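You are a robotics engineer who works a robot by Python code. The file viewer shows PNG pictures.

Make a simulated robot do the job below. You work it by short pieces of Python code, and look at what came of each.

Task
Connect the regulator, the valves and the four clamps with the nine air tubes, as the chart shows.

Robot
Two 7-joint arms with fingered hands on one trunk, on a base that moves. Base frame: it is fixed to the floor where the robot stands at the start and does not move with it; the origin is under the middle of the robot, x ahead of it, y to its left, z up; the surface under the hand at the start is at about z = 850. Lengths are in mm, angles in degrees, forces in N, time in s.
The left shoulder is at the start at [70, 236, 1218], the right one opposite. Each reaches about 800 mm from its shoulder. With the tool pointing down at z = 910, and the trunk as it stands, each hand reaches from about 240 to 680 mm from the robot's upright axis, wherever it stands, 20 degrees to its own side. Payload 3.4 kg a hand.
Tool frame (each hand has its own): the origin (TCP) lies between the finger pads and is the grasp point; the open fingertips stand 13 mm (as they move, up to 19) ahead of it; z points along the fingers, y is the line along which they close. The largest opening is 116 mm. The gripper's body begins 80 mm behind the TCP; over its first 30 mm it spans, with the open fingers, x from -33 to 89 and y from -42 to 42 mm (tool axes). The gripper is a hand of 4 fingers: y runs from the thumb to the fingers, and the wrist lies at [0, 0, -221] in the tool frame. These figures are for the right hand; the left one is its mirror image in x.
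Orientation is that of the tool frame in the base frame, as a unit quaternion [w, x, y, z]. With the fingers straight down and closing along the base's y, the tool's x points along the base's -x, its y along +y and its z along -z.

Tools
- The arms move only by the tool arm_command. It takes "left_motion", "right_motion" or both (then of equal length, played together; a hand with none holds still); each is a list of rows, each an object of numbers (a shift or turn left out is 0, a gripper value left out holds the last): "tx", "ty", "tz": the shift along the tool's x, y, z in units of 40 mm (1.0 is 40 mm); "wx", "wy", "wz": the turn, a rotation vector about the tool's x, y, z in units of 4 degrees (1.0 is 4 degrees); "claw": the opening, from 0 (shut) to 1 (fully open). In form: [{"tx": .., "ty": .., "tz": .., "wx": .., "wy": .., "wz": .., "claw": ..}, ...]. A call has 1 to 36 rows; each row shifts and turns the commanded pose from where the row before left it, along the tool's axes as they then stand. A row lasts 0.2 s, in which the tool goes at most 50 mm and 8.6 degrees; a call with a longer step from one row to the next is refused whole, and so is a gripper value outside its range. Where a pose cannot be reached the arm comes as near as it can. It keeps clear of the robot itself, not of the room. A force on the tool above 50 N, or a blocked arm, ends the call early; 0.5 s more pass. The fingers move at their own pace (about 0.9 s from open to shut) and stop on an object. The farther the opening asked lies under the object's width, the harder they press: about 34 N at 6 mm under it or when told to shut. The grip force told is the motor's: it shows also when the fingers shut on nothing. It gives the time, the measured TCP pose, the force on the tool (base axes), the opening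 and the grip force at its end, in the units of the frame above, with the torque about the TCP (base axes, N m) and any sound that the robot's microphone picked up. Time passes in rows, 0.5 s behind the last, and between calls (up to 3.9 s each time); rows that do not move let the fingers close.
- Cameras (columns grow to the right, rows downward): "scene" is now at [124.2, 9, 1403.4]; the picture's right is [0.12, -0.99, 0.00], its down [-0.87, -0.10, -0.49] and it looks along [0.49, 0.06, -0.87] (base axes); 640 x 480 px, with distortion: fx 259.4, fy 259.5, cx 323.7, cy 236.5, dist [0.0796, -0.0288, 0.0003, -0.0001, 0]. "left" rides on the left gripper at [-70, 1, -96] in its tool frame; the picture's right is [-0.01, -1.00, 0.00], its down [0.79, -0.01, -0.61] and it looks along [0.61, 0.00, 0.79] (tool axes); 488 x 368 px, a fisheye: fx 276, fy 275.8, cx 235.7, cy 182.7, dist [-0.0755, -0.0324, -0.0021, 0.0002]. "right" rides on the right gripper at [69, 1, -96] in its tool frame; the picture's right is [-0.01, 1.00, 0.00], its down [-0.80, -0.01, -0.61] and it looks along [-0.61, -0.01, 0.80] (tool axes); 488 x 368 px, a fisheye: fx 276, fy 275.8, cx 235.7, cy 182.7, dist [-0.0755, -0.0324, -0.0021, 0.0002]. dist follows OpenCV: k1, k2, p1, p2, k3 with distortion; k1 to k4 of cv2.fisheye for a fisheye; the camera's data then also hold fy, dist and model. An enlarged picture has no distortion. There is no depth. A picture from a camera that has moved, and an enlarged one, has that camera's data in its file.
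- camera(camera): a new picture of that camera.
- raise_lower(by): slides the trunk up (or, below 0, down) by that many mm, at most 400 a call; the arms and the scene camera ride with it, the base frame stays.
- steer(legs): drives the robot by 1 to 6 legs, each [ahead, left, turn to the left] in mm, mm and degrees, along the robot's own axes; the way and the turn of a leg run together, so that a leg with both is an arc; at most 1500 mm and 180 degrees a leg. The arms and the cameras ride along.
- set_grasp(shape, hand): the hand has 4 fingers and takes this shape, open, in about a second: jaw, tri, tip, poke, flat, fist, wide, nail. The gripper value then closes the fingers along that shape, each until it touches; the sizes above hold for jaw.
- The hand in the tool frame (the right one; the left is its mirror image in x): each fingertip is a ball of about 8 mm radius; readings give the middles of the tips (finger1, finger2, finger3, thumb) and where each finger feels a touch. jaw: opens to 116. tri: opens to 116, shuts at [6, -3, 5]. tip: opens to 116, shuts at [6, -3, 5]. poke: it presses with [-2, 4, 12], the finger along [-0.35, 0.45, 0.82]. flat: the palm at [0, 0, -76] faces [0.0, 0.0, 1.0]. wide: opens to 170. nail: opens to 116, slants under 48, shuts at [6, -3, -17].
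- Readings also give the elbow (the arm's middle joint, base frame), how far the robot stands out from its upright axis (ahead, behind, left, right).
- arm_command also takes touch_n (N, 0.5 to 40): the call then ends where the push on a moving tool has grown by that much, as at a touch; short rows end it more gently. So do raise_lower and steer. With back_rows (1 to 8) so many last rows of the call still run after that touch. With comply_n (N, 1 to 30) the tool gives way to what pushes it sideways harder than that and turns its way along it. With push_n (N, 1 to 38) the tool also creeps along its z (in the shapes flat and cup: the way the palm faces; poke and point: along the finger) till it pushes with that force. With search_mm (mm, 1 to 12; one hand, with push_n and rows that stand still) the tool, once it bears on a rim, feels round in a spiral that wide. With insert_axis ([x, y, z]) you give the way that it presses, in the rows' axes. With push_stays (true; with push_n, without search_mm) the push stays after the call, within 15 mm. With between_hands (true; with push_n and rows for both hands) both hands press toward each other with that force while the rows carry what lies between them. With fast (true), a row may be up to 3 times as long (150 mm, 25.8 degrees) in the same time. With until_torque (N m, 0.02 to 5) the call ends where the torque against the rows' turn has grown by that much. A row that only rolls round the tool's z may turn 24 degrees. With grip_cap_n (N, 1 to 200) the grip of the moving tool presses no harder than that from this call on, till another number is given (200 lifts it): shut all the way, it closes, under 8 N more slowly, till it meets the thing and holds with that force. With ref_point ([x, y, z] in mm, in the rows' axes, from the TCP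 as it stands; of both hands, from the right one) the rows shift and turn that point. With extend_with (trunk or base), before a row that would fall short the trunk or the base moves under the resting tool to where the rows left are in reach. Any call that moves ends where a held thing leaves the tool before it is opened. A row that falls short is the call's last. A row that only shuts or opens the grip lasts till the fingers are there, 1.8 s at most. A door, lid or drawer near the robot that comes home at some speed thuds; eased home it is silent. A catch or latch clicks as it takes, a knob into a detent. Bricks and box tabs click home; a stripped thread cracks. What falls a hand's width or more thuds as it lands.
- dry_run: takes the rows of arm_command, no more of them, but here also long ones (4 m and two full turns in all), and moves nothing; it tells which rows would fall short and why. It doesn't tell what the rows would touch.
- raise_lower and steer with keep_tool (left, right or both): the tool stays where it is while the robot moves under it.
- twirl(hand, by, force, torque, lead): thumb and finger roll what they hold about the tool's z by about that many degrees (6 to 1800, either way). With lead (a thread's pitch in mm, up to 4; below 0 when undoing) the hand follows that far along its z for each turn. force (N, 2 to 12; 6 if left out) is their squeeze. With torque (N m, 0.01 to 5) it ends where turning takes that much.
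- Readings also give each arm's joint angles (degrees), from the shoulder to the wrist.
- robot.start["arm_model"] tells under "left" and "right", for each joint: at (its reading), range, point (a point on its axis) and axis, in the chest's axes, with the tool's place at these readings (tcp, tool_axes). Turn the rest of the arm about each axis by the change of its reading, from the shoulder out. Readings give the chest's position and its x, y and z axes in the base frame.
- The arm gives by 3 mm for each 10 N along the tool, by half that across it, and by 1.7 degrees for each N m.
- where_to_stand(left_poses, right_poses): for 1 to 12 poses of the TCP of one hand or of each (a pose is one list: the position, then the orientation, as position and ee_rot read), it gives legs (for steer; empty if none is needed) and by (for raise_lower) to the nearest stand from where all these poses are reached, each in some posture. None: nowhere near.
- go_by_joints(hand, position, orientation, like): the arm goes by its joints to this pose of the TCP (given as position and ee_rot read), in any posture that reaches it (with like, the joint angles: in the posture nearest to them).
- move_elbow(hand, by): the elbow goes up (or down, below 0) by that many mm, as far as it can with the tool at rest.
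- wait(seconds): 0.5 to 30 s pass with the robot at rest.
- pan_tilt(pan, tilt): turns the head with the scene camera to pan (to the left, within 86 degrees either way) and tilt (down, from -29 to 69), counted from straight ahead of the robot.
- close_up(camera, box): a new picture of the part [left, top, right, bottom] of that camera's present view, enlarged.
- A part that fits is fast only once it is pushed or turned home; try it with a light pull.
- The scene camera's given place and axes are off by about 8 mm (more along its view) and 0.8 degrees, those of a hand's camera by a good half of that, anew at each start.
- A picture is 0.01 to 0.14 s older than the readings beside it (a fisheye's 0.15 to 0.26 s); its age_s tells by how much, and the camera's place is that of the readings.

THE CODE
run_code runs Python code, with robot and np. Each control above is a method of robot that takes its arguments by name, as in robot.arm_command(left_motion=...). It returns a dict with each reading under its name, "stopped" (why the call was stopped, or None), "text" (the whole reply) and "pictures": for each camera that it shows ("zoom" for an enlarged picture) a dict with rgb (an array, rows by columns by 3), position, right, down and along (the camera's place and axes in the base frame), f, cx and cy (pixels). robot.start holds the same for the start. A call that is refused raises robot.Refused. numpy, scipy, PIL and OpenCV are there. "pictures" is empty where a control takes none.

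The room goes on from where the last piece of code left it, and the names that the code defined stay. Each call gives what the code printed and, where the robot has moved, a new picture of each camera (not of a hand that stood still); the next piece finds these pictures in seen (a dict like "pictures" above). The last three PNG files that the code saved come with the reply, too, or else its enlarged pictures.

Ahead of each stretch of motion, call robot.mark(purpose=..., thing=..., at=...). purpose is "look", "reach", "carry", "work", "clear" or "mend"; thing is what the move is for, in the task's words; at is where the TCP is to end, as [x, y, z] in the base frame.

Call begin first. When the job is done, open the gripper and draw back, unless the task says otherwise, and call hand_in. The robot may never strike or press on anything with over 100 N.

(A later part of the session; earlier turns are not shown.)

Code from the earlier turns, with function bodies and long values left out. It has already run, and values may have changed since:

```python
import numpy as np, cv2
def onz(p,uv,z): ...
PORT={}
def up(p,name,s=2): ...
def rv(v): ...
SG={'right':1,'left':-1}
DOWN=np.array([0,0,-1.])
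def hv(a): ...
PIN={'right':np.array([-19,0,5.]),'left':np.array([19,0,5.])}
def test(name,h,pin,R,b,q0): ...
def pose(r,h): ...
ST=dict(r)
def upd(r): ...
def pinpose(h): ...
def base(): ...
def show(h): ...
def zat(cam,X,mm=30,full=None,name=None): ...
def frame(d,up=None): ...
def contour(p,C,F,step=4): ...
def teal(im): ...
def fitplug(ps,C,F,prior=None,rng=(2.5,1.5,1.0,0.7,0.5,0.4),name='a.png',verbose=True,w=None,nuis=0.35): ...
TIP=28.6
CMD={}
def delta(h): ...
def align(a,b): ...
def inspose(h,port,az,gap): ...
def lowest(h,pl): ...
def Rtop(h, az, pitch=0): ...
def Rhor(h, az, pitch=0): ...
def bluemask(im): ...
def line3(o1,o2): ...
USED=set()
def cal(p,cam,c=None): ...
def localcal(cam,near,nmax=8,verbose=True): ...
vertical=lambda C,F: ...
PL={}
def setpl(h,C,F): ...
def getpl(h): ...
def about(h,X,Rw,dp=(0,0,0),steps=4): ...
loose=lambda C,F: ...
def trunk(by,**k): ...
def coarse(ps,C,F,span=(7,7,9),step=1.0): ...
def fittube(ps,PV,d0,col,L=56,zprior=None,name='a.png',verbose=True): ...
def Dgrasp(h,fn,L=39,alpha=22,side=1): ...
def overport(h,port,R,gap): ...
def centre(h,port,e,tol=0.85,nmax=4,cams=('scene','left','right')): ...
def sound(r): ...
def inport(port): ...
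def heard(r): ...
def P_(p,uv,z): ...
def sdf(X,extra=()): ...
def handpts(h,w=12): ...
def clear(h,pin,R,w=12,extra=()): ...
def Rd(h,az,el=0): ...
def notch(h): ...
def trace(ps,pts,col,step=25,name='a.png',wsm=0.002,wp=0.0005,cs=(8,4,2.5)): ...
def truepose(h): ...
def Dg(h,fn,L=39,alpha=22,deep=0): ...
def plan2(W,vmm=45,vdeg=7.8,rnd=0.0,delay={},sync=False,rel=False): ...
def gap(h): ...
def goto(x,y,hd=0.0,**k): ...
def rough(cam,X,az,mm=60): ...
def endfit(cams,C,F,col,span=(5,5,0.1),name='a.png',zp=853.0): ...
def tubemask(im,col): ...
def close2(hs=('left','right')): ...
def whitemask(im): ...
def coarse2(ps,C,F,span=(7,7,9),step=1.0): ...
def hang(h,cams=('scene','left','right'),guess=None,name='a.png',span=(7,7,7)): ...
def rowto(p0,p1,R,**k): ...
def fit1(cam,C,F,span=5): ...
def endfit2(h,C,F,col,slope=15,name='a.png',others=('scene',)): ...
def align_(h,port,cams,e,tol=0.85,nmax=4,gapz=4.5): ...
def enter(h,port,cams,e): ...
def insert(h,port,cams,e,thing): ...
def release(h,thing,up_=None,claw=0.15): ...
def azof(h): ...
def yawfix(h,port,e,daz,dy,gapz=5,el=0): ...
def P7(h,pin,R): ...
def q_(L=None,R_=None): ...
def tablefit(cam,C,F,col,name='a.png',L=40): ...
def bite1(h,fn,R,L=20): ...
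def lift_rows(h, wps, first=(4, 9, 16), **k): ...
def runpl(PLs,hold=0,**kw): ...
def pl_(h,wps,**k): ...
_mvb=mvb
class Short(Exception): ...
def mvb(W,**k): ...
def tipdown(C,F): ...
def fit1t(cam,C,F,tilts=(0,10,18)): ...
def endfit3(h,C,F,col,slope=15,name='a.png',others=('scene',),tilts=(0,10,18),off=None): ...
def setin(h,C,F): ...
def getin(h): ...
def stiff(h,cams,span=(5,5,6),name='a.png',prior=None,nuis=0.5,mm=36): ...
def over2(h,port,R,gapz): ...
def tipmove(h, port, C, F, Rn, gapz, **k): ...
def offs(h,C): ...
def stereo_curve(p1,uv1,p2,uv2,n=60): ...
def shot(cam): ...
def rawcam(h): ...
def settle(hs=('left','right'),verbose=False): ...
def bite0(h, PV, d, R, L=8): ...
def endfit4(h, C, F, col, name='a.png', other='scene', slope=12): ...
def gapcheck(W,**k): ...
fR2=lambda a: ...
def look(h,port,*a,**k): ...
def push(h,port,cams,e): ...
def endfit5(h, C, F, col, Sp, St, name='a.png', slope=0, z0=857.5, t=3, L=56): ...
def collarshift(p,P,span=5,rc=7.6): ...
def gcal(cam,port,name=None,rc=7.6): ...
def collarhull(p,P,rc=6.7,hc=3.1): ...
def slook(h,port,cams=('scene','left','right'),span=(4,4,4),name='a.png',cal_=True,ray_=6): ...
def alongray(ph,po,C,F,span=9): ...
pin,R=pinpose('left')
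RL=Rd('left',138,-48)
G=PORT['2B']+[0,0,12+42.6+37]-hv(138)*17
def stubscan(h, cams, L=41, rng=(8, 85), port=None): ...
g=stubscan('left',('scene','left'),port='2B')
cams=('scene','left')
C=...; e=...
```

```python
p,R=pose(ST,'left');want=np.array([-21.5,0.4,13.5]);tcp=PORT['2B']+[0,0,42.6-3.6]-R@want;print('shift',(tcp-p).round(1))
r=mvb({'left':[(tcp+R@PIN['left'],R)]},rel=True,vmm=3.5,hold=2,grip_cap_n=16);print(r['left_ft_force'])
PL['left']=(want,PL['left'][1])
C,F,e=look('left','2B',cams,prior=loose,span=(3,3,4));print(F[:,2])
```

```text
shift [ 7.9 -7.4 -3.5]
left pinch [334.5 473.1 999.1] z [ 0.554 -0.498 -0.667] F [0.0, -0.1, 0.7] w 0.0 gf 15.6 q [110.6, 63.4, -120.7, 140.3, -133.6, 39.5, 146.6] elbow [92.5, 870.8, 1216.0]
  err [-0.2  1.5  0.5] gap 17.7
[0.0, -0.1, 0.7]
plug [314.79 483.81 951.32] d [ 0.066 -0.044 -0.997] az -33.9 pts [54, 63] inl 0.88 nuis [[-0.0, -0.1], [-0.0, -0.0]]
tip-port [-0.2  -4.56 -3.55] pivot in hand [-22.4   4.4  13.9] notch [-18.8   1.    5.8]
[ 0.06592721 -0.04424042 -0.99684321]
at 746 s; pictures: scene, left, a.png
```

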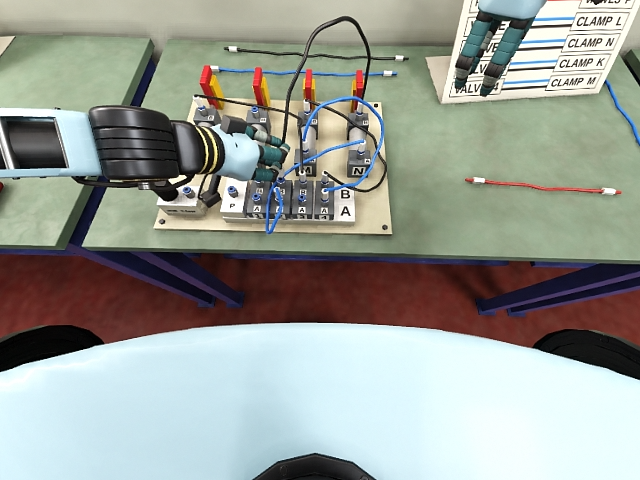

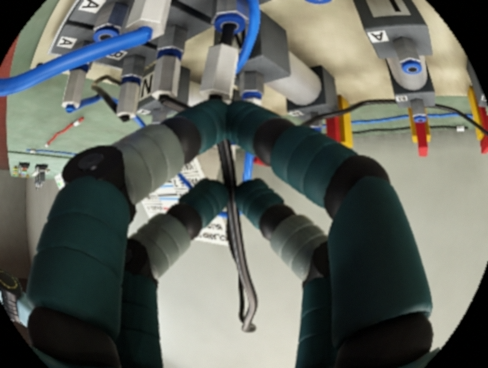

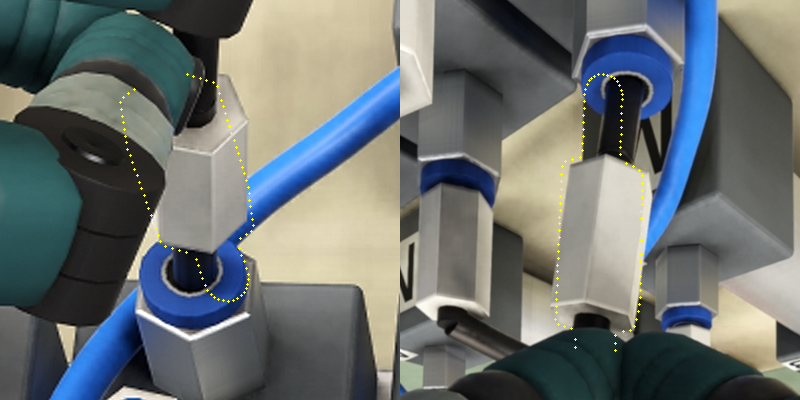

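```python
def mouthfit(h,port,cams,name='a.png',depths=(2,4),tmax=0.2):
    settle((h,))
    for c in cams: localcal(c,PORT[port],5,False)
    ps=[q for q in (zat(c,PORT[port]+[0,0,16],32) for c in cams) if q is not None];best=None
    for q in ps: q['wm']=whitemask(q['rgb'])
    for dp in depths:
      for dx in np.arange(-tmax,tmax+.001,0.04):
        for dy in np.arange(-tmax,tmax+.001,0.04):
            F=frame(np.array([dx,dy,-1])/np.sqrt(1+dx*dx+dy*dy));C=PORT[port]-F[:,2]*(TIP-dp);s=0
            for q in ps:
                pxmm=q['f']/((C-q['position'])@q['along']);k=contour(q,C,F,max(6,2*pxmm));H,W=q['wm'].shape
                at=lambda o:(np.clip(np.round(k[:,4]+o*k[:,6]),0,H-1).astype(int),np.clip(np.round(k[:,3]+o*k[:,5]),0,W-1).astype(int))
                s+=(q['wm'][at(-1.3*pxmm)].astype(float)-q['wm'][at(1.3*pxmm)])[k[:,7]==1].mean()
            if best is None or s>best[0]: best=(s,C,F)
    C,F=coarse2(ps,best[1],best[2],(0.1,0.1,2));P=PORT[port]
    C,F=fitplug(ps,C,F,prior=lambda C,F:(C+F[:,2]*((P[2]-1-C[2])/F[2,2])-P)[:2]/0.3,nuis=0.2,name=name,rng=(2,1.5,1,0.7,0.5,0.4));setpl(h,C,F);e=C+F[:,2]*TIP-P
    print('tip-port',e.round(2),'pivot-port',(C-14*F[:,2]-P).round(1),'pivot in hand',PL[h][0].round(1),'notch',notch(h).round(1));return C,F,e
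C,F,e=mouthfit('left','2B',cams)
```

```text
plug [316.3  482.84 952.64] d [ 0.03   0.151 -0.988] az 78.6 pts [63, 91] inl 0.9 nuis [[0.1, 0.1], [0.1, 0.1]]
tip-port [ 0.29  0.05 -1.98] pivot-port [-1.  -6.4 40.1] pivot in hand [-18.8   5.8  16. ] notch [-18.8   1.    5.8]
at 750 s; pictures: a.png
```

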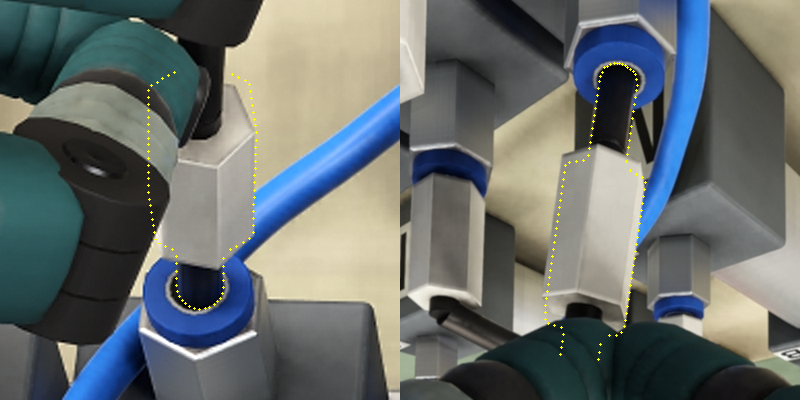

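```python
pin,R=pinpose('left');R2=R@rv([0,0,np.radians(-9)]);want=np.array([-21.4,1.2,13.8]);tcp=PORT['2B']+[0,0,42.6-4.0]-R2@want
print('holder shift',(tcp+R2@PIN['left']-pin).round(1))
r=mvb({'left':[(pin+[0,0,0.8],R2),(tcp+R2@PIN['left'],R2)]},rel=True,vmm=3.5,vdeg=4.5,hold=2);print(r['left_ft_force'])
def mouthfit(h,port,cams,name='a.png',depths=(2,4,6),tmax=0.2):
    settle((h,))
    for c in cams: localcal(c,PORT[port],5,False)
    ps=[q for q in (zat(c,PORT[port]+[0,0,16],32) for c in cams) if q is not None];best=None;P=PORT[port]
    for q in ps: q['wm']=whitemask(q['rgb'])
    for dx in np.arange(-tmax,tmax+.001,0.04):
        for dy in np.arange(-tmax,tmax+.001,0.04):
            F=frame(np.array([dx,dy,-1])/np.sqrt(1+dx*dx+dy*dy));C=P-F[:,2]*(TIP-depths[1]);s=0
            for q in ps:
                pxmm=q['f']/((C-q['position'])@q['along']);k=contour(q,C,F,max(6,2*pxmm));H,W=q['wm'].shape
                at=lambda o:(np.clip(np.round(k[:,4]+o*k[:,6]),0,H-1).astype(int),np.clip(np.round(k[:,3]+o*k[:,5]),0,W-1).astype(int))
                s+=(q['wm'][at(-1.3*pxmm)].astype(float)-q['wm'][at(1.3*pxmm)])[k[:,7]==1].mean()
            if best is None or s>best[0]: best=(s,C,F)
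    C,F=coarse2(ps,best[1],best[2],(1,1,3),0.5)
    C,F=fitplug(ps,C,F,prior=lambda C,F:(C+F[:,2]*((P[2]-1-C[2])/F[2,2])-P)[:2]/0.3,nuis=0.2,name=name,rng=(2,1.5,1,0.7,0.5,0.4));setpl(h,C,F);e=C+F[:,2]*TIP-P
    print('tip-port',e.round(2),'pivot-port',(C-14*F[:,2]-P).round(1),'pivot in hand',PL[h][0].round(1),'notch',notch(h).round(1));return C,F,e
C,F,e=mouthfit('left','2B',cams)
```

```text
holder shift [ 4.3  5.6 -1.5]
left pinch [338.5 480.4 999.2] z [ 0.552 -0.496 -0.67 ] F [-0.5, -0.1, 0.3] w 0.0 gf 16.3 q [106.8, 64.8, -116.8, 140.0, -132.4, 40.6, 152.4] elbow [88.0, 877.6, 1209.9]
  err [-0.5  3.1  1.5] gap 17.7
[-0.5, -0.1, 0.3]
plug [315.79 481.73 951.13] d [ 0.052  0.197 -0.979] az 75.1 pts [87, 133] inl 0.92 nuis [[0.0, 0.0], [0.1, 0.0]]
tip-port [ 0.42  0.27 -3.23] pivot-port [-1.8 -8.1 38.5] pivot in hand [-19.6   9.2  17. ] notch [-18.8   1.    5.8]
at 756 s; pictures: scene, left, a.png
```

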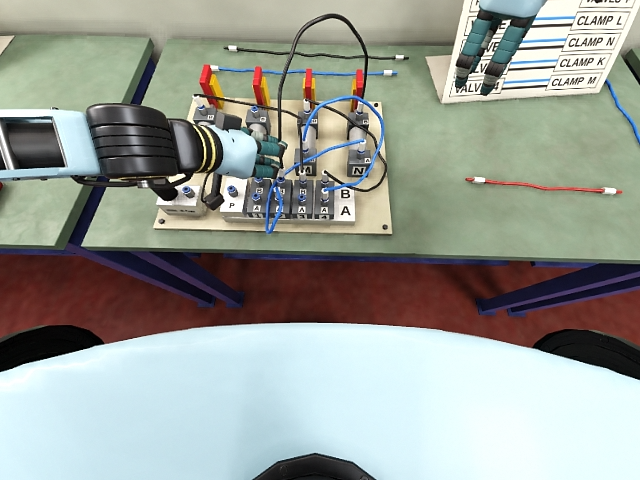

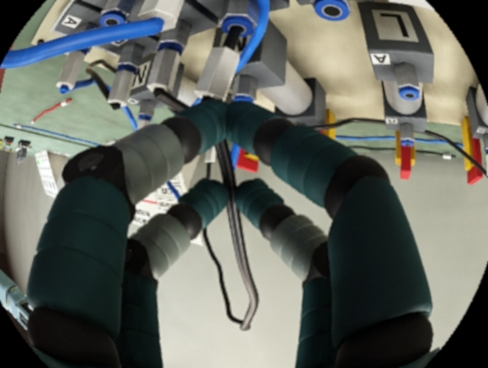

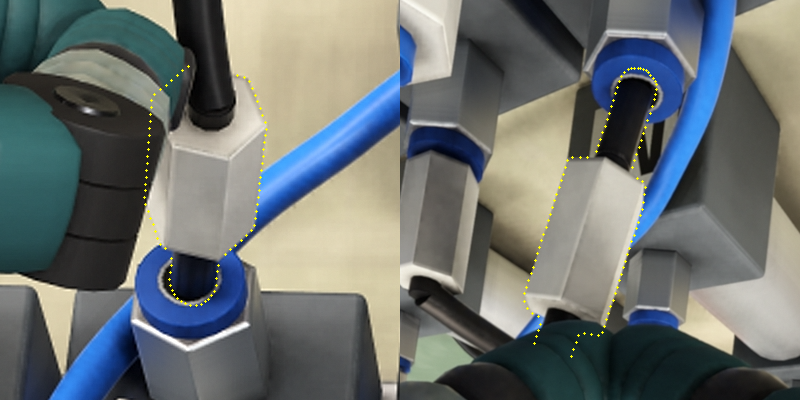

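```python
pin,R=pinpose('left');R2=Rd('left',132,-55);want=np.array([-21.2,0.5,15.5]);tcp=PORT['2B']+[0,0,42.6-2.0]-R2@want
G2=tcp+R2@PIN['left'];print('holder shift',(G2-pin).round(1),clear('left',G2-[0,0,16],R2,0,extra=('2B',)));test('2B','left',G2,R2,base(),ST['left_joint angles'])
r=mvb({'left':[(pin+(G2-pin)*0.3+[0,0,1.5],R),(G2,R2)]},rel=True,vmm=4,vdeg=4,hold=2);print(r['left_ft_force'])
C,F,e=mouthfit('left','2B',cams,depths=(1,2,3))
```

```text
holder shift [-9.8 -3.4  6.1] (np.float64(4.026007750513724), np.float64(91.28109435186707))
2B             e=0.001 [ 106   71 -121  141 -139   29  140] elbow [  67.  888. 1198.] wrist [ 191.  621. 1120.]
left pinch [ 328.5  475.3 1005.3] z [ 0.546 -0.615 -0.57 ] F [0.1, -0.1, -0.3] w 0.0 gf 15.9 q [105.1, 71.2, -119.7, 140.6, -137.4, 28.8, 137.5] elbow [63.5, 891.1, 1197.4]
  err [-0.5  1.1  1.6] gap 17.7
[0.1, -0.1, -0.3]
plug [317.75 482.1  952.82] d [-0.024  0.177 -0.984] az 97.6 pts [79, 125] inl 0.82 nuis [[0.1, 0.2], [0.2, 0.1]]
tip-port [ 0.2   0.07 -1.67] pivot-port [ 1.2 -7.5 40.2] pivot in hand [-18.    3.6  20.3] notch [-18.8   1.    5.8]
at 762 s; pictures: scene, left, a.png
```

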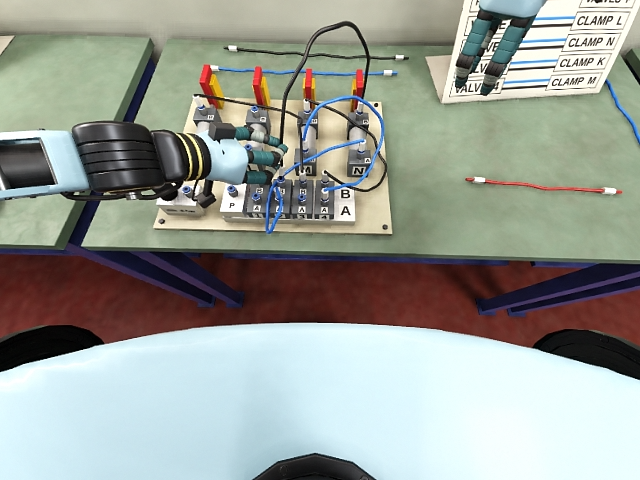

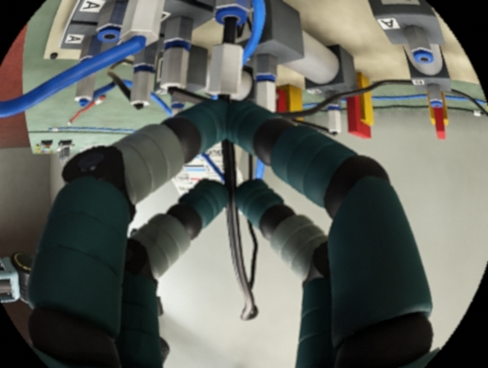

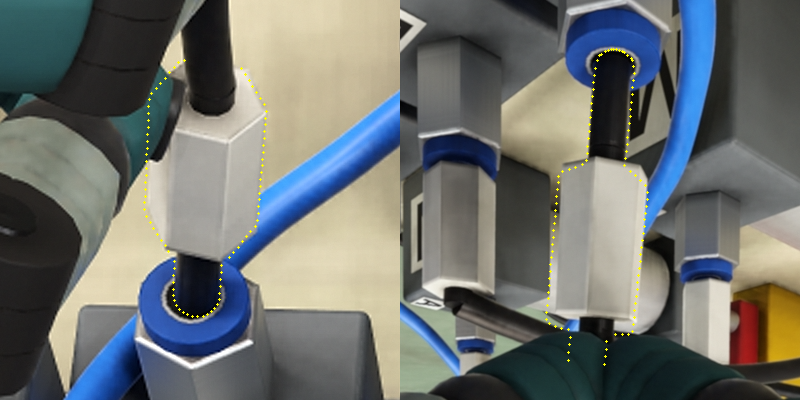

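```python
robot.mark(purpose='mend',thing='black air tube plug at valve 2 port B',at=(pose(ST,'left')[0]+[0,0,12]).tolist())
pin,R=pinpose('left');R2=Rd('left',123,-70);want=np.array([-21.4,0.8,13.0]);tcp=PORT['2B']+[0,0,42.6+8]-R2@want;G2=tcp+R2@PIN['left']
print(clear('left',G2-[0,0,26],R2,0,extra=('2B',)));q=test('2B','left',G2,R2,base(),ST['left_joint angles'])
b=base();test('2B','left',G2,R2,(b[0]-35,*b[1:]),ST['left_joint angles'])
W={'left':[(pin+[0,0,8],R),(G2,R2)]};_mvb(W,rel=True,vmm=8,vdeg=6,dryrun=True)
```

```text
(np.float64(-1.3076238257604116), np.float64(61.240277143430376))
2B             e=0.001 [  94   79 -118  137 -152    5  136] elbow [  32.  902. 1173.] wrist [ 198.  665. 1077.]
2B             e=0.000 [  98   73 -120  129 -144    2  131] elbow [  23.  893. 1181.] wrist [ 197.  665. 1077.]
6 rows
every row is in reach
left fingertips at the last pose, as now bent (base frame): [[309.0, 492.0, 982.0], [314.0, 478.0, 1018.0], [329.0, 488.0, 1018.0], [317.0, 498.0, 983.0]]
at 762 s; pictures: scene
```

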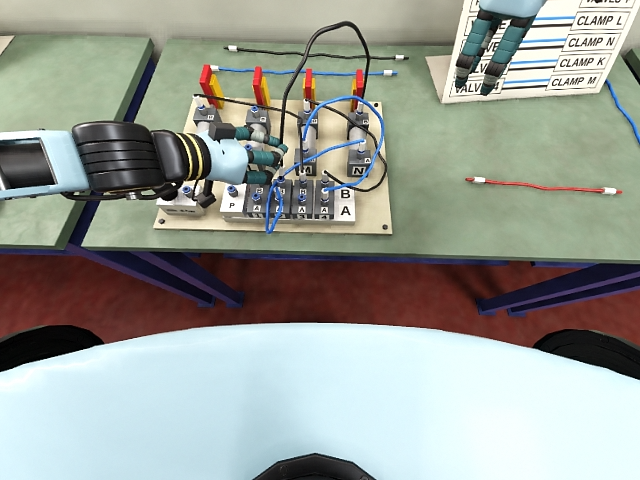

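```python
r=mvb(W,rel=True,vmm=8,vdeg=5,hold=3);PL['left']=(want+[0,0,1],PL['left'][1])
def look2(h,port,cams,prior=lambda C,F:F[:2,2]/0.04,span=(4,4,4),guess=None,name='a.png'):
    for c in cams:
        if c==h: gcal(c,port,rc=6.7)
        else: localcal(c,PORT[port],5,False)
    return look(h,port,cams,prior=prior,span=span,guess=guess,name=name,cal_=False)
C,F,e=look2('left','2B',cams,span=(5,5,5))
```

```text
left pinch [ 324.1  482.6 1017.3] z [ 0.511 -0.787 -0.346] F [0.0, 0.2, 0.1] w 0.0 gf 15.8 q [96.1, 78.8, -119.3, 136.3, -146.4, 4.5, 130.7] elbow [30.6, 902.0, 1176.8]
  err [1.  3.6 1.1] gap 17.7
left port not in view
plug [319.04 483.62 964.87] d [-0.021  0.064 -0.998] az 108.3 pts [30, 111] inl 0.92 nuis [[-0.0, 0.0], [-0.0, -0.0]]
tip-port [ 1.56 -1.64  9.98] pivot in hand [-18.    2.1  17.7] notch [-18.8   1.    5.8]
at 768 s; pictures: scene, left, a.png
```

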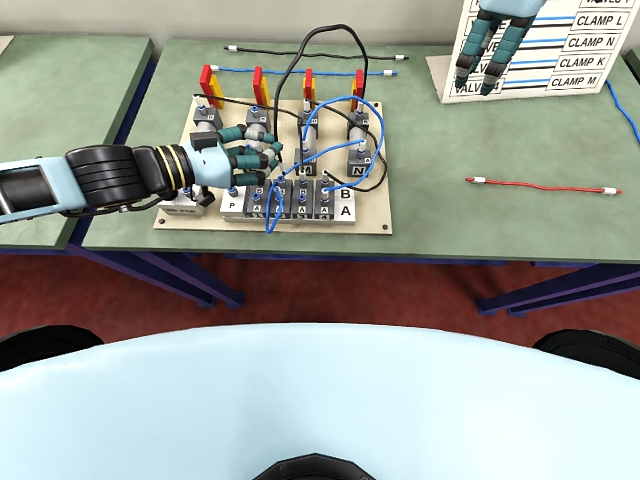

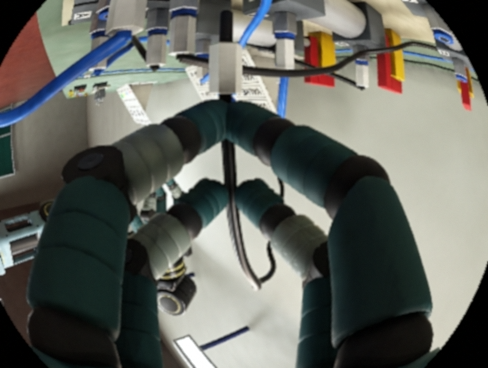

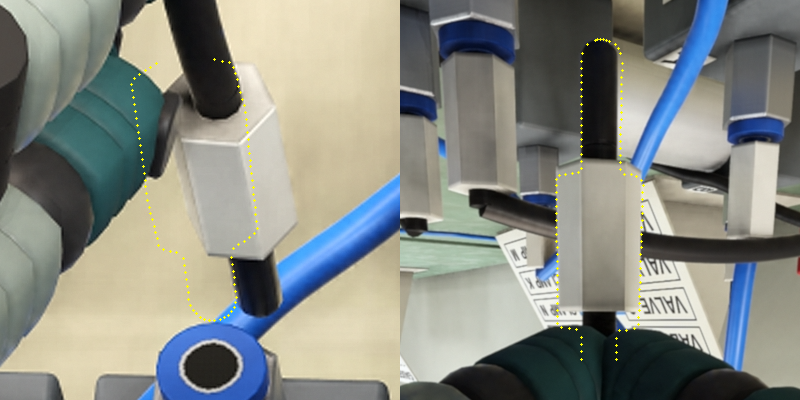

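```python
r=upd(robot.arm_command(left_motion=[{'claw':0.0},{},{},{}],grip_cap_n=3));show('left');print(gap('left'))
def look3(h,port,cams,prior=lambda C,F:F[:2,2]/0.04,span=(3,3,4),ray_=8,name='a.png'):
    settle((h,))
    for c in cams:
        if c==h: gcal(c,port,rc=6.7)
        else: localcal(c,PORT[port],5,False)
    C,F=getpl(h);ps={c:zat(c,C+F[:,2]*8,36) for c in cams};C0=C.copy();u=C-ps[h]['position'];u/=np.linalg.norm(u)
    C,F=coarse2([ps[h]],C,F,span);C=C-u*((C-C0)@u);C=alongray(ps[h],ps['scene'],C,F,ray_)
    return look(h,port,cams,prior=prior,span=(2,2,3),guess=(C,F),name=name,cal_=False)
C,F,e=look3('left','2B',cams)
```

```text
left pinch [ 324.1  482.6 1017.4] z [ 0.513 -0.786 -0.346] F [0.4, 0.0, -0.4] w 0.0 gf 3.4 q [96.1, 78.8, -119.3, 136.3, -146.4, 4.5, 130.7] elbow [30.6, 902.0, 1176.8]
18.3
left port not in view
plug [317.74 487.61 963.75] d [-0.004 -0.004 -1.   ] az -135.6 pts [71, 155] inl 0.92 nuis [[0.0, 0.2], [0.1, 0.1]]
tip-port [0.75 0.39 8.79] pivot in hand [-20.7   0.7  13.4] notch [-18.6   1.3   6. ]
at 771 s; pictures: scene, a.png
```

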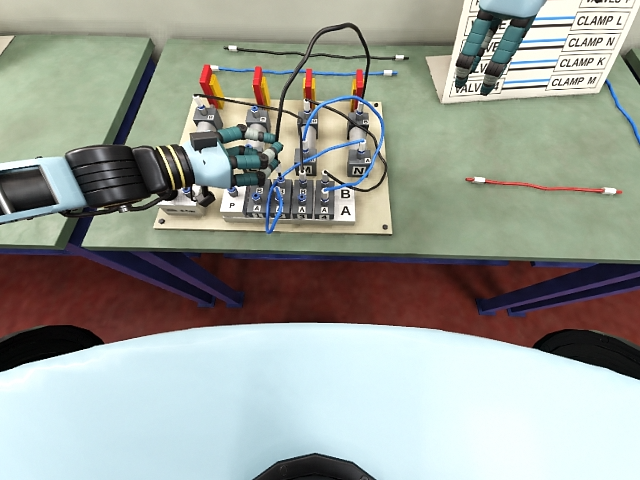

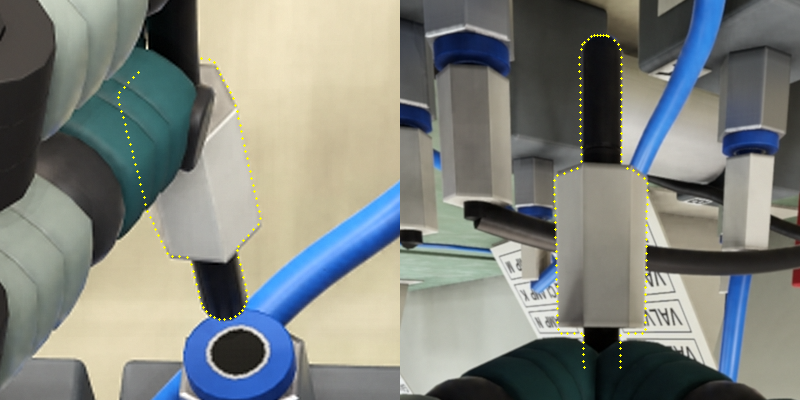

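```python
robot.mark(purpose='work',thing='black air tube plug into valve 2 port B',at=(pose(ST,'left')[0]-[0,0,28]).tolist())
p,R=pinpose('left');r=mvb({'left':[(p+[-0.3,-0.2,-5.5],R,0.0)]},rel=True,hold=2,grip_cap_n=17)
C,F,e=look3('left','2B',cams,ray_=3)
if np.linalg.norm(e[:2])>0.85:
    p,R=pinpose('left');mvb({'left':[(p-[e[0]*.9,e[1]*.9,0],R)]},rel=True,hold=2);C,F,e=look3('left','2B',cams,ray_=3)
```

```text
left pinch [ 321.5  480.8 1012.5] z [ 0.511 -0.787 -0.346] F [0.9, -0.5, 0.3] w 0.0 gf 16.7 q [91.7, 78.8, -115.7, 136.0, -148.4, 4.6, 131.7] elbow [31.2, 904.5, 1170.1]
  err [-1.8  1.1  1.5] gap 19.6
left port not in view
plug [317.   482.18 958.13] d [ 0.009 -0.006 -1.   ] az -33.9 pts [54, 167] inl 0.94 nuis [[-0.0, -0.0], [-0.0, -0.0]]
tip-port [ 0.4  -5.1   3.17] pivot in hand [-19.9   2.   16.8] notch [-19.    2.2   5.6]
left pinch [ 321.4  484.3 1011.8] z [ 0.512 -0.787 -0.345] F [-0.6, 0.3, -0.3] w 0.0 gf 16.7 q [94.8, 79.4, -119.0, 136.0, -146.7, 3.8, 130.0] elbow [28.8, 903.5, 1173.0]
  err [-0.1  1.6  0.5] gap 19.6
left collar shift px [-13.   3.] score 0.73 [ 1.  -0.2 -0.1  0.2  0.9  0.8]
plug [317.11 486.05 958.6 ] d [ 0.009 -0.003 -1.   ] az -19.9 pts [75, 170] inl 0.96 nuis [[0.0, 0.1], [0.1, 0.0]]
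tip-port [ 0.49 -1.14  3.65] pivot in hand [-20.2   1.   17.1] notch [-19.    2.2   5.6]
at 780 s; pictures: scene, left, a.png
```

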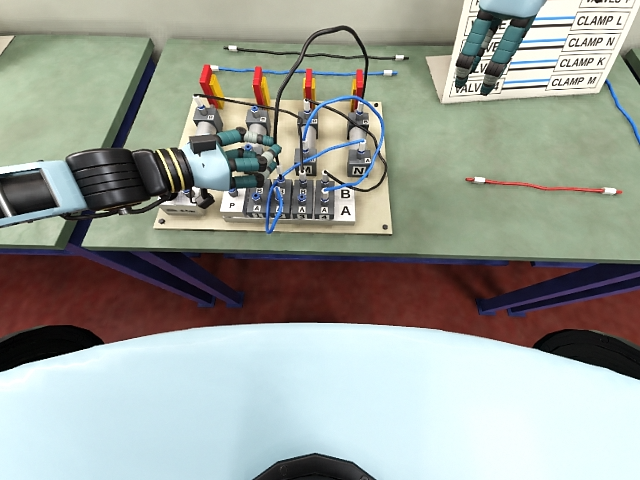

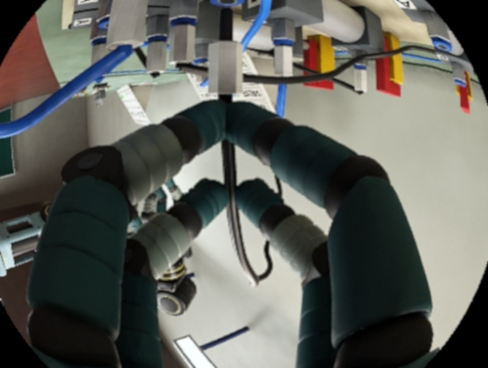

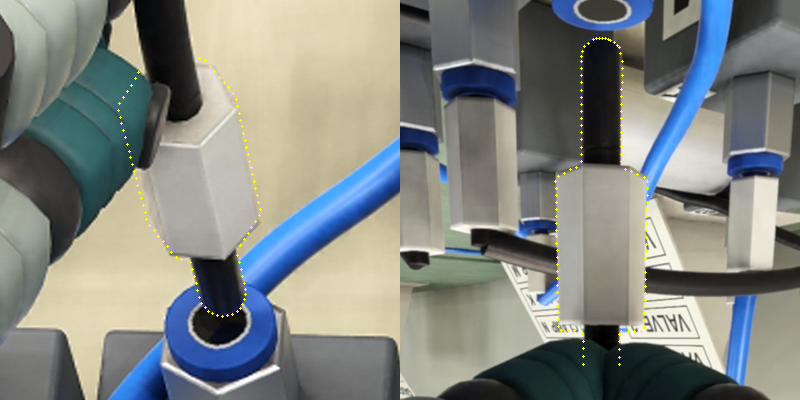

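```python
p,R=pinpose('left');mvb({'left':[(p+[-0.4,1.1,-1.0],R)]},rel=True,hold=1)
r=trunk(-7.3,touch_n=3);print(r['left_ft_force'])
def mouth2(h,port,cams,depths=(2,4,6),name='a.png'):
    global localcal
    lc=localcal
    def f(c,near,*a,**k):
        if c==h: gcal(c,port,rc=6.7)
        else: lc(c,near,*a,**k)
    localcal=f
    try: return mouthfit(h,port,cams,name,depths)
    finally: localcal=lc
C,F,e=mouth2('left','2B',cams)
```

```text
left pinch [ 321.8  486.5 1010.8] z [ 0.51  -0.788 -0.345] F [-0.2, 0.5, 0.1] w 0.0 gf 17.4 q [95.7, 79.5, -120.1, 135.9, -146.3, 3.4, 129.5] elbow [27.9, 905.9, 1173.6]
  err [ 1.2  3.8 -0.3] gap 19.6
[-0.3, 0.7, 0.8]
left collar shift px [14. -4.] score 0.62 [-1.2  0.2  0.1 -0.3 -1.1 -0.8]
plug [313.69 490.28 952.62] d [ 0.116 -0.127 -0.985] az -47.5 pts [37, 154] inl 0.79 nuis [[0.0, -0.0], [-0.0, -0.0]]
tip-port [ 0.13 -0.44 -1.91] pivot-port [-4.8  5.  40.1] pivot in hand [-20.3   4.7  11.2] notch [-19.    2.2   5.6]
at 785 s; pictures: scene, right, left, a.png
```

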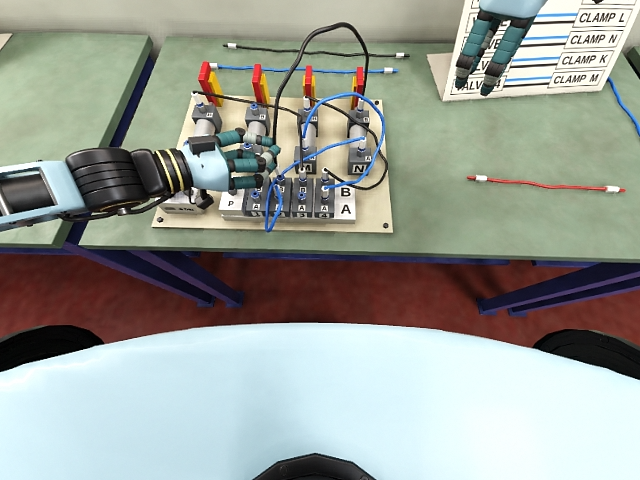

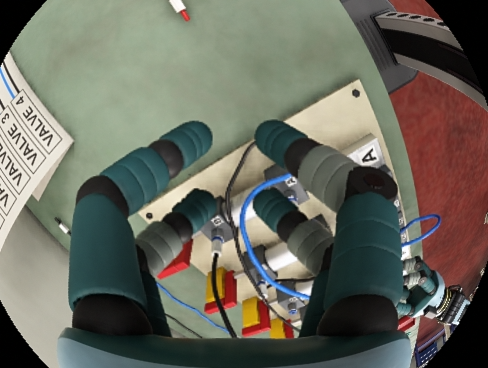

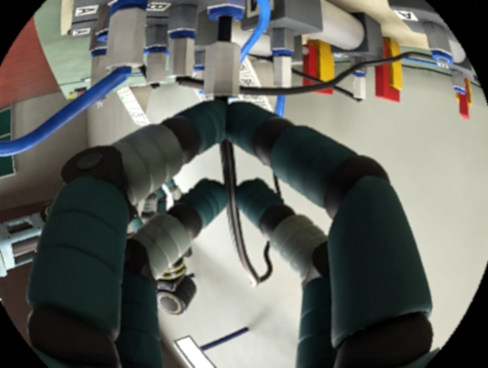

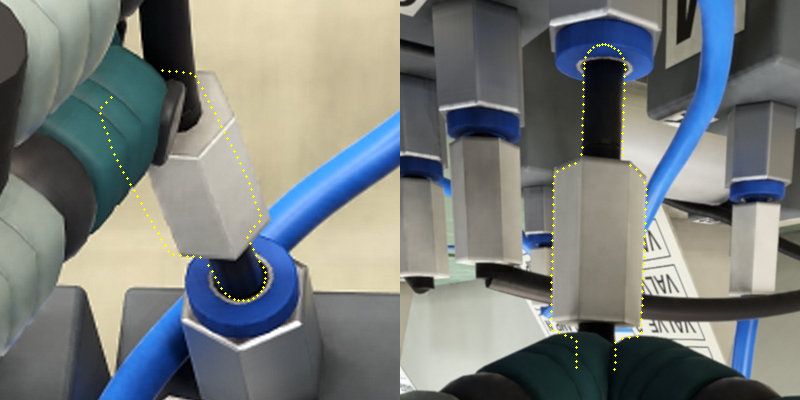

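```python
def refit(h,port,cams,piv,dep,name='a.png'):
    P=PORT[port];d=-np.array([piv[0],piv[1],42.6-dep]);d/=np.linalg.norm(d);F=frame(d);C=P-d*(TIP-dep)
    ps=[q for q in (zat(c,P+[0,0,16],32) for c in cams) if q is not None];C,F=coarse2(ps,C,F,(0.5,0.5,1.5),0.5)
    C,F=fitplug(ps,C,F,prior=lambda C,F:(C+F[:,2]*((P[2]-1-C[2])/F[2,2])-P)[:2]/0.3,nuis=0.2,name=name,rng=(1.5,1,0.7,0.5,0.4));setpl(h,C,F);e=C+F[:,2]*TIP-P
    print('tip-port',e.round(2),'pivot-port',(C-14*F[:,2]-P).round(1),'pivot in hand',PL[h][0].round(1),'notch',notch(h).round(1));return C,F,e
C,F,e=refit('left','2B',cams,(-2.8,1.8),2.5)
```

```text
plug [314.58 488.76 951.76] d [ 0.087 -0.068 -0.994] az -38.0 pts [75, 152] inl 0.85 nuis [[0.0, 0.0], [0.0, 0.0]]
tip-port [ 0.21 -0.29 -3.02] pivot-port [-3.5  2.6 39.3] pivot in hand [-20.1   4.9  14. ] notch [-19.    2.2   5.6]
at 787 s; pictures: a.png
```

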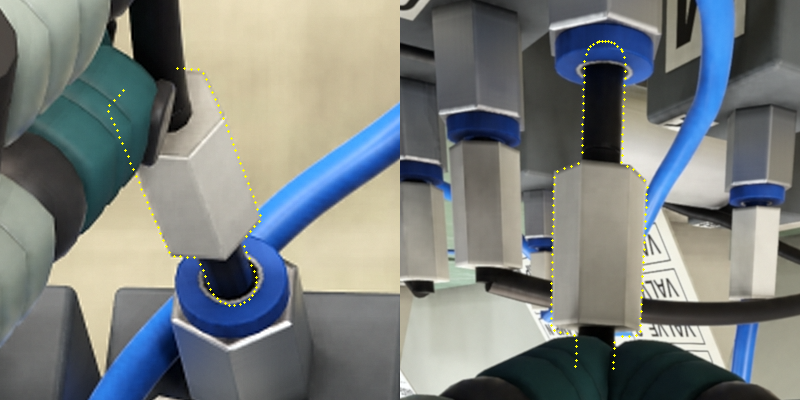

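```python
p,R=pinpose('left');r=mvb({'left':[(p+[3.2,-1.9,-1.0],R)]},rel=True,vmm=3,hold=1);print(r['left_ft_force'])
r=upd(robot.raise_lower(by=-3.0,touch_n=14));print(r.get('heard'),r['left_ft_force'])
for hh in CMD: CMD[hh]=pose(ST,hh)
settle();gcal('left','2B',rc=6.7);localcal('scene',PORT['2B'],5,False)
C,F,e=refit('left','2B',cams,(0,0),4.5)
```

```text
left pinch [ 324.4  483.2 1002.1] z [ 0.509 -0.788 -0.347] F [0.0, -0.6, 1.3] w 0.0 gf 17.2 q [90.3, 79.0, -114.6, 135.3, -140.8, 4.0, 123.6] elbow [28.7, 903.2, 1160.6]
  err [-1.   0.1 -1. ] gap 19.6
[0.0, -0.6, 1.3]
None [-0.6, 0.3, 2.5]
left collar shift px [  4. -18.] score 0.56 [-0.4  1.   0.7 -1.4 -0.3 -0.3]
plug [316.25 487.34 949.81] d [ 0.015 -0.012 -1.   ] az -40.4 pts [64, 149] inl 0.87 nuis [[-0.0, 0.0], [-0.0, 0.0]]
tip-port [-0.2  -0.11 -5.14] pivot-port [-0.8  0.4 37.5] pivot in hand [-18.1   4.2  14. ] notch [-19.    2.2   5.6]
at 793 s; pictures: scene, a.png
```

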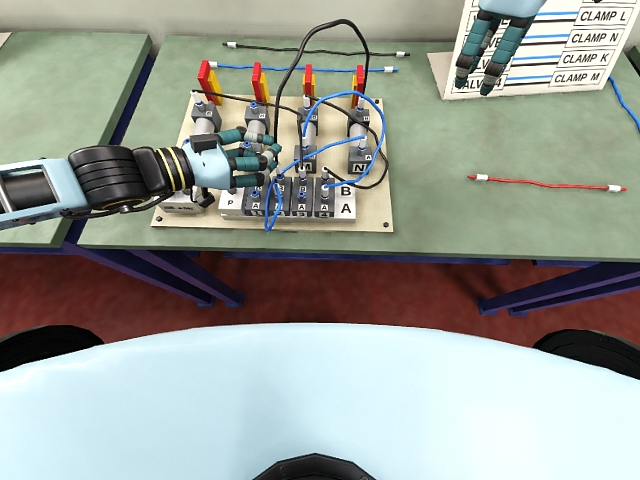

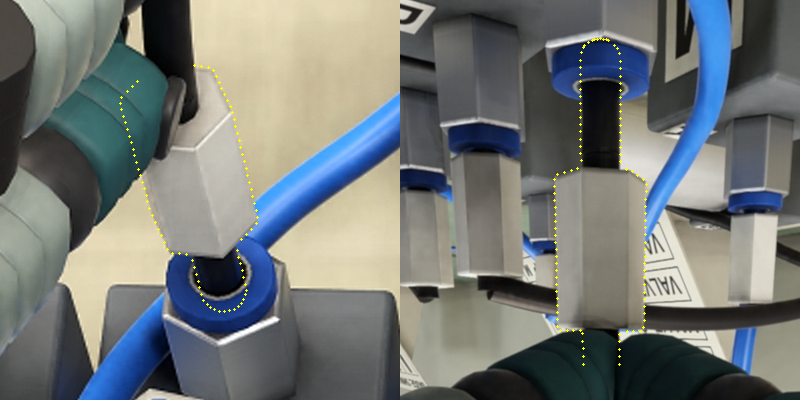

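```python
r=upd(robot.raise_lower(by=-16.0,touch_n=16));print(r.get('heard'),r['left_ft_force'],r['left_fingertips'])
for hh in CMD: CMD[hh]=pose(ST,hh)
settle();gcal('left','2B',rc=6.7);localcal('scene',PORT['2B'],5,False)
C,F,e=look('left','2B',cams,prior=inport('2B'),guess=(PORT['2B']+[0,0,TIP-14],frame(DOWN,F[:,0])),span=(1,1,5),cal_=False)
```

```text
STOPPED: the force on the tool changed by as much as was asked; the commanded pose is now the measured one
snap [0.4, 1.2, 5.0] [[-18.7, 6.5, 6.3], [18.6, 7.9, 6.3], [19.2, -10.2, 8.1], [-19.1, -4.6, 5.0]]
left collar shift px [-4. -8.] score 0.56 [ 0.4  0.6  0.3 -0.7  0.4  0.2]
plug [316.32 486.72 939.  ] d [ 0.026  0.015 -1.   ] az 30.1 pts [69, 108] inl 0.96 nuis [[0.0, 0.1], [0.0, 0.0]]
tip-port [  0.2    0.06 -15.95] pivot in hand [-18.7   3.3  13.5] notch [-18.9   1.    5.6]
at 799 s; pictures: scene, right, left, a.png
```

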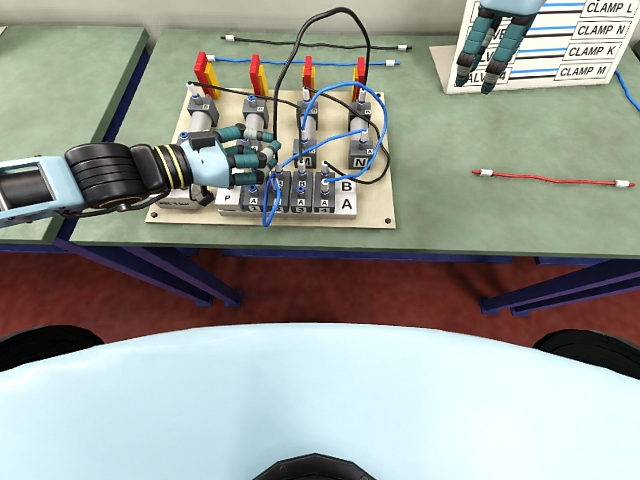

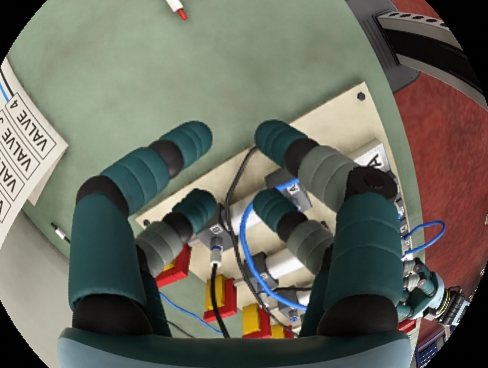

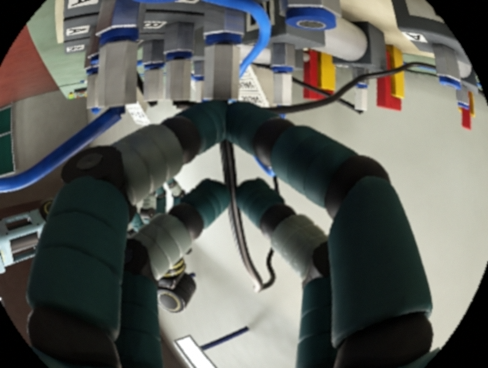

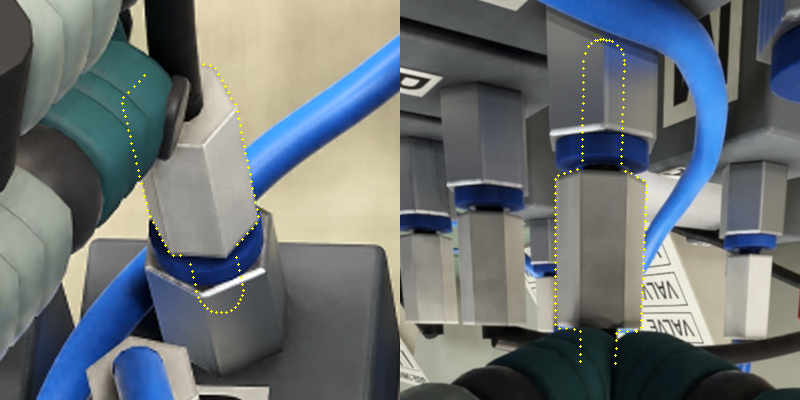

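```python
USED.add('2B');pL,RL=pinpose('left');RLo=Rd('left',100,-15);GLo=np.array([300,640,1120.])
robot.mark(purpose='clear',thing='black air tube at valve 2 port B',at=(GLo-RLo@PIN['left']).tolist())
upd(robot.arm_command(left_motion=[{'claw':0.11}],grip_cap_n=12))
W={'left':[(pL-RL[:,2]*18+[0,0,22],RL),(pL-RL[:,2]*55+[0,0,60],Rd('left',115,-58)),(GLo,RLo)]}
r=mvb(W,vmm=30,rnd=0.4,hold=3)
localcal('scene',PORT['LA'],8);S1=zat('scene',[400,480,980],230);up(S1,'a.png',2);print(base())
```

```text
left pinch [ 298.2  640.7 1121. ] z [ 0.046 -0.251 -0.967] F [-0.8, -0.2, 0.5] w 12.7 gf 0.0 q [140.0, 67.1, -113.9, 107.4, -56.1, 94.5, 51.8] elbow [43.9, 879.7, 1245.0]
  err [-1.8  0.6  1.1] gap 28.9
scene ['LA', '1B', 'P', 'LB', 'KA', '1A', 'R', '3A'] [-0.2 -0.2  0.   0.6 -0.1 -0.1] rms 0.1
(-118.4, 404.6, -0.7, 1151.1)
at 804 s; pictures: scene, left, a.png
```

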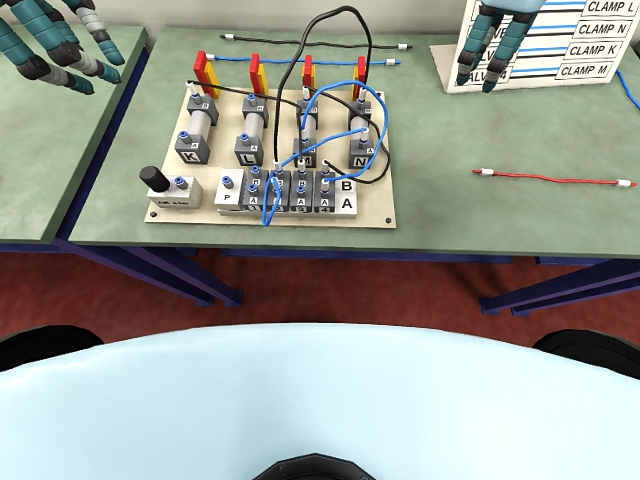

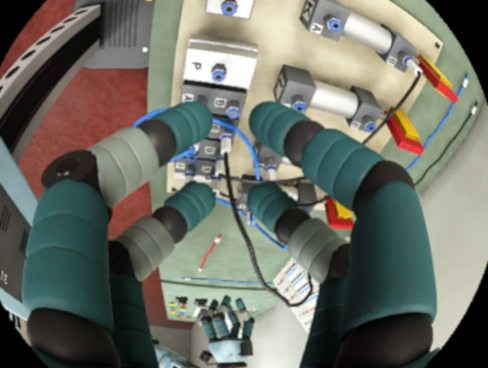

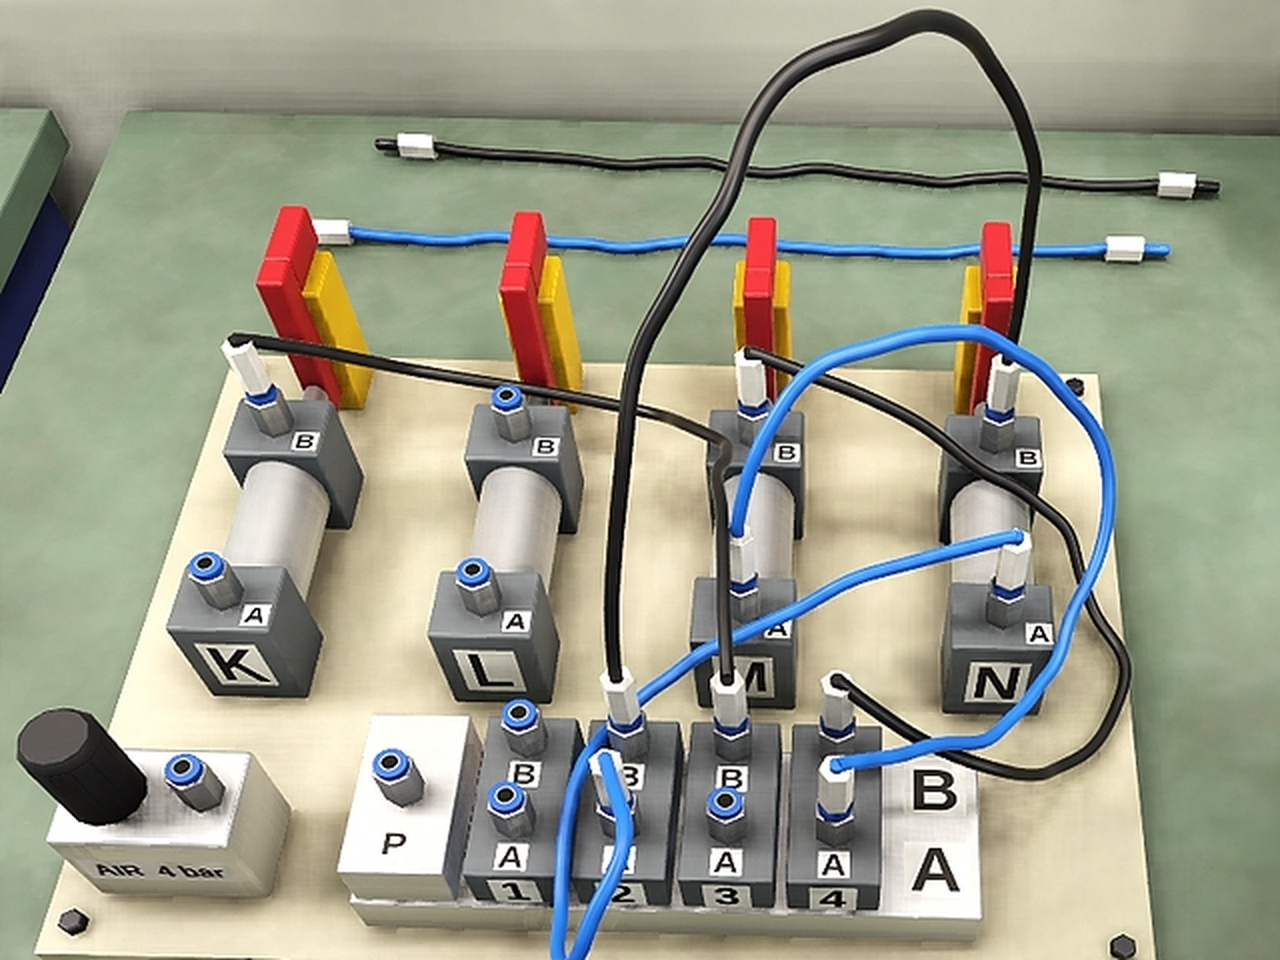

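```python
CR,FR=rough('scene',onz(S1,(1175/2,186/2),856),-90,40);CR,FR,fR=tablefit('scene',CR,FR,'black');CL,FL=rough('scene',onz(S1,(417/2,146/2),856),90,40);print(CR,FR[:,2],CL)
CBR,FBR=rough('scene',onz(S1,(1125/2,249/2),856),-90,40);print('blue right',CBR,FBR[:,2])
print({k:v for k,v in ST.items() if 'stand' in k or 'out' in k})
s=shot('scene');print('wall foot',onz(S1,[(300/2,116/2),(1200/2,130/2)],849.3).round())
PV=CR-14*FR[:,2];RR=Rd('right',-92,28);G=PV-FR[:,2]*8;G[2]=856
print(robot.where_to_stand(right_poses=[P7('right',G,RR),P7('right',(790,200,1380),Rd('right',-90,60))])['text'])
for b in ((70,400,35,1150.),(70,400,45,1150.),(60,400,55,1150.),(40,400,55,1150.),(70,440,45,1150.)):
    q=ST['right_joint angles'];print(b,'shoulder',(np.r_[b[:2],0]+70*hv(b[2])+236*hv(b[2]-90)).round())
    q=test('bite','right',G,RR,b,[100,30,-120,80,85,-85,-90]);q=test('mid','right',(795,200,1120),Rd('right',-90,42),b,q);q=test('high','right',(790,200,1380),Rd('right',-90,60),b,q)
```

```text
tube [[791.6, 190.4, 857.0], [796.9, 208.6, 855.4], [801.3, 226.9, 853.0], [801.3, 226.9, 853.0]] cost -2.09
[796.28173463 177.30054393 855.7986463 ] [ 0.35787868 -0.9321838  -0.05437111] [831.74680865 669.61318127 856.        ]
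blue right [730.42064487 216.9377589  856.        ] [ 0.57479827 -0.81829514  0.        ]
{"right joints allow a turn about the tool's z of": [270.0, -70.0], 'stands out': [559.0, 263.0, 549.0, 470.0], "left joints allow a turn about the tool's z of": [230.0, -130.0], 'right hand out of reach, approached as far as the arm can': 'row 3 (row 3: joint 3, 5 at its end (1 is at the shoulder); short by 5.0 mm and 0.0 degrees)', 'left hand out of reach, approached as far as the arm can': 'row 5 (row 5: joint 4 at its end (1 is at the shoulder); short by 3.0 mm and 4.0 degrees)'}
wall foot [[875. 756. 849.]
 [867. 150. 849.]]
legs: [[225.0, 0.0, 0.0], [0.0, 0.0, 60.0]]
by: 100.0
(70, 400, 35, 1150.0) shoulder [263. 247.   0.]
bite           e=0.000 [ 100   56 -128   56   89  -85 -144] elbow [ 525.  168. 1164.] wrist [ 789.  286. 1068.]
mid            e=0.000 [ 123   41 -133   41   80 -113 -164] elbow [ 514.  222. 1254.] wrist [ 792.  336. 1304.]
high           e=0.431 [ 143   28 -145   43   65 -113 -170] elbow [ 463.  243. 1336.] wrist [ 703.  388. 1455.]
(70, 400, 45, 1150.0) shoulder [286. 283.   0.]
bite           e=0.000 [ 111   77 -133   68   81  -88 -142] elbow [ 530.  156. 1162.] wrist [ 790.  285. 1068.]
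mid            e=0.073 [ 139   57 -145   52   76 -113 -162] elbow [ 529.  210. 1256.] wrist [ 804.  333. 1304.]
high           e=0.482 [ 144   36 -145   32   58 -113 -170] elbow [ 491.  246. 1328.] wrist [ 721.  397. 1462.]
(60, 400, 55, 1150.0) shoulder [293. 322.   0.]
bite           e=0.001 [ 120   97 -131   70   67  -94 -147] elbow [ 518.  163. 1129.] wrist [ 790.  285. 1068.]
mid            e=0.000 [  -6  116   -2   62   77 -113 -161] elbow [ 518.  212. 1265.] wrist [ 794.  336. 1304.]
high           e=0.347 [ -11  145  -12   53   80 -110 -170] elbow [ 465.  284. 1361.] wrist [ 732.  395. 1457.]
(40, 400, 55, 1150.0) shoulder [273. 322.   0.]
bite           e=0.002 [ 118   90 -135   62   73  -89 -149] elbow [ 512.  184. 1141.] wrist [ 790.  285. 1069.]
mid            e=0.087 [ 143   67 -145   41   63 -113 -170] elbow [ 526.  254. 1235.] wrist [ 812.  336. 1302.]
high           e=0.548 [ 161   54 -145   53   38 -113 -170] elbow [ 492.  316. 1316.] wrist [ 730.  422. 1474.]
(70, 440, 45, 1150.0) shoulder [286. 323.   0.]
bite           e=0.000 [ 114   81 -135   67   78  -87 -146] elbow [ 519.  176. 1156.] wrist [ 790.  285. 1068.]
mid            e=0.069 [ 142   62 -145   52   71 -113 -166] elbow [ 525.  229. 1248.] wrist [ 806.  333. 1304.]
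high           e=0.475 [ 156   48 -145   55   47 -113 -170] elbow [ 496.  274. 1321.] wrist [ 738.  391. 1464.]
at 804 s; pictures: scene, a.png
```

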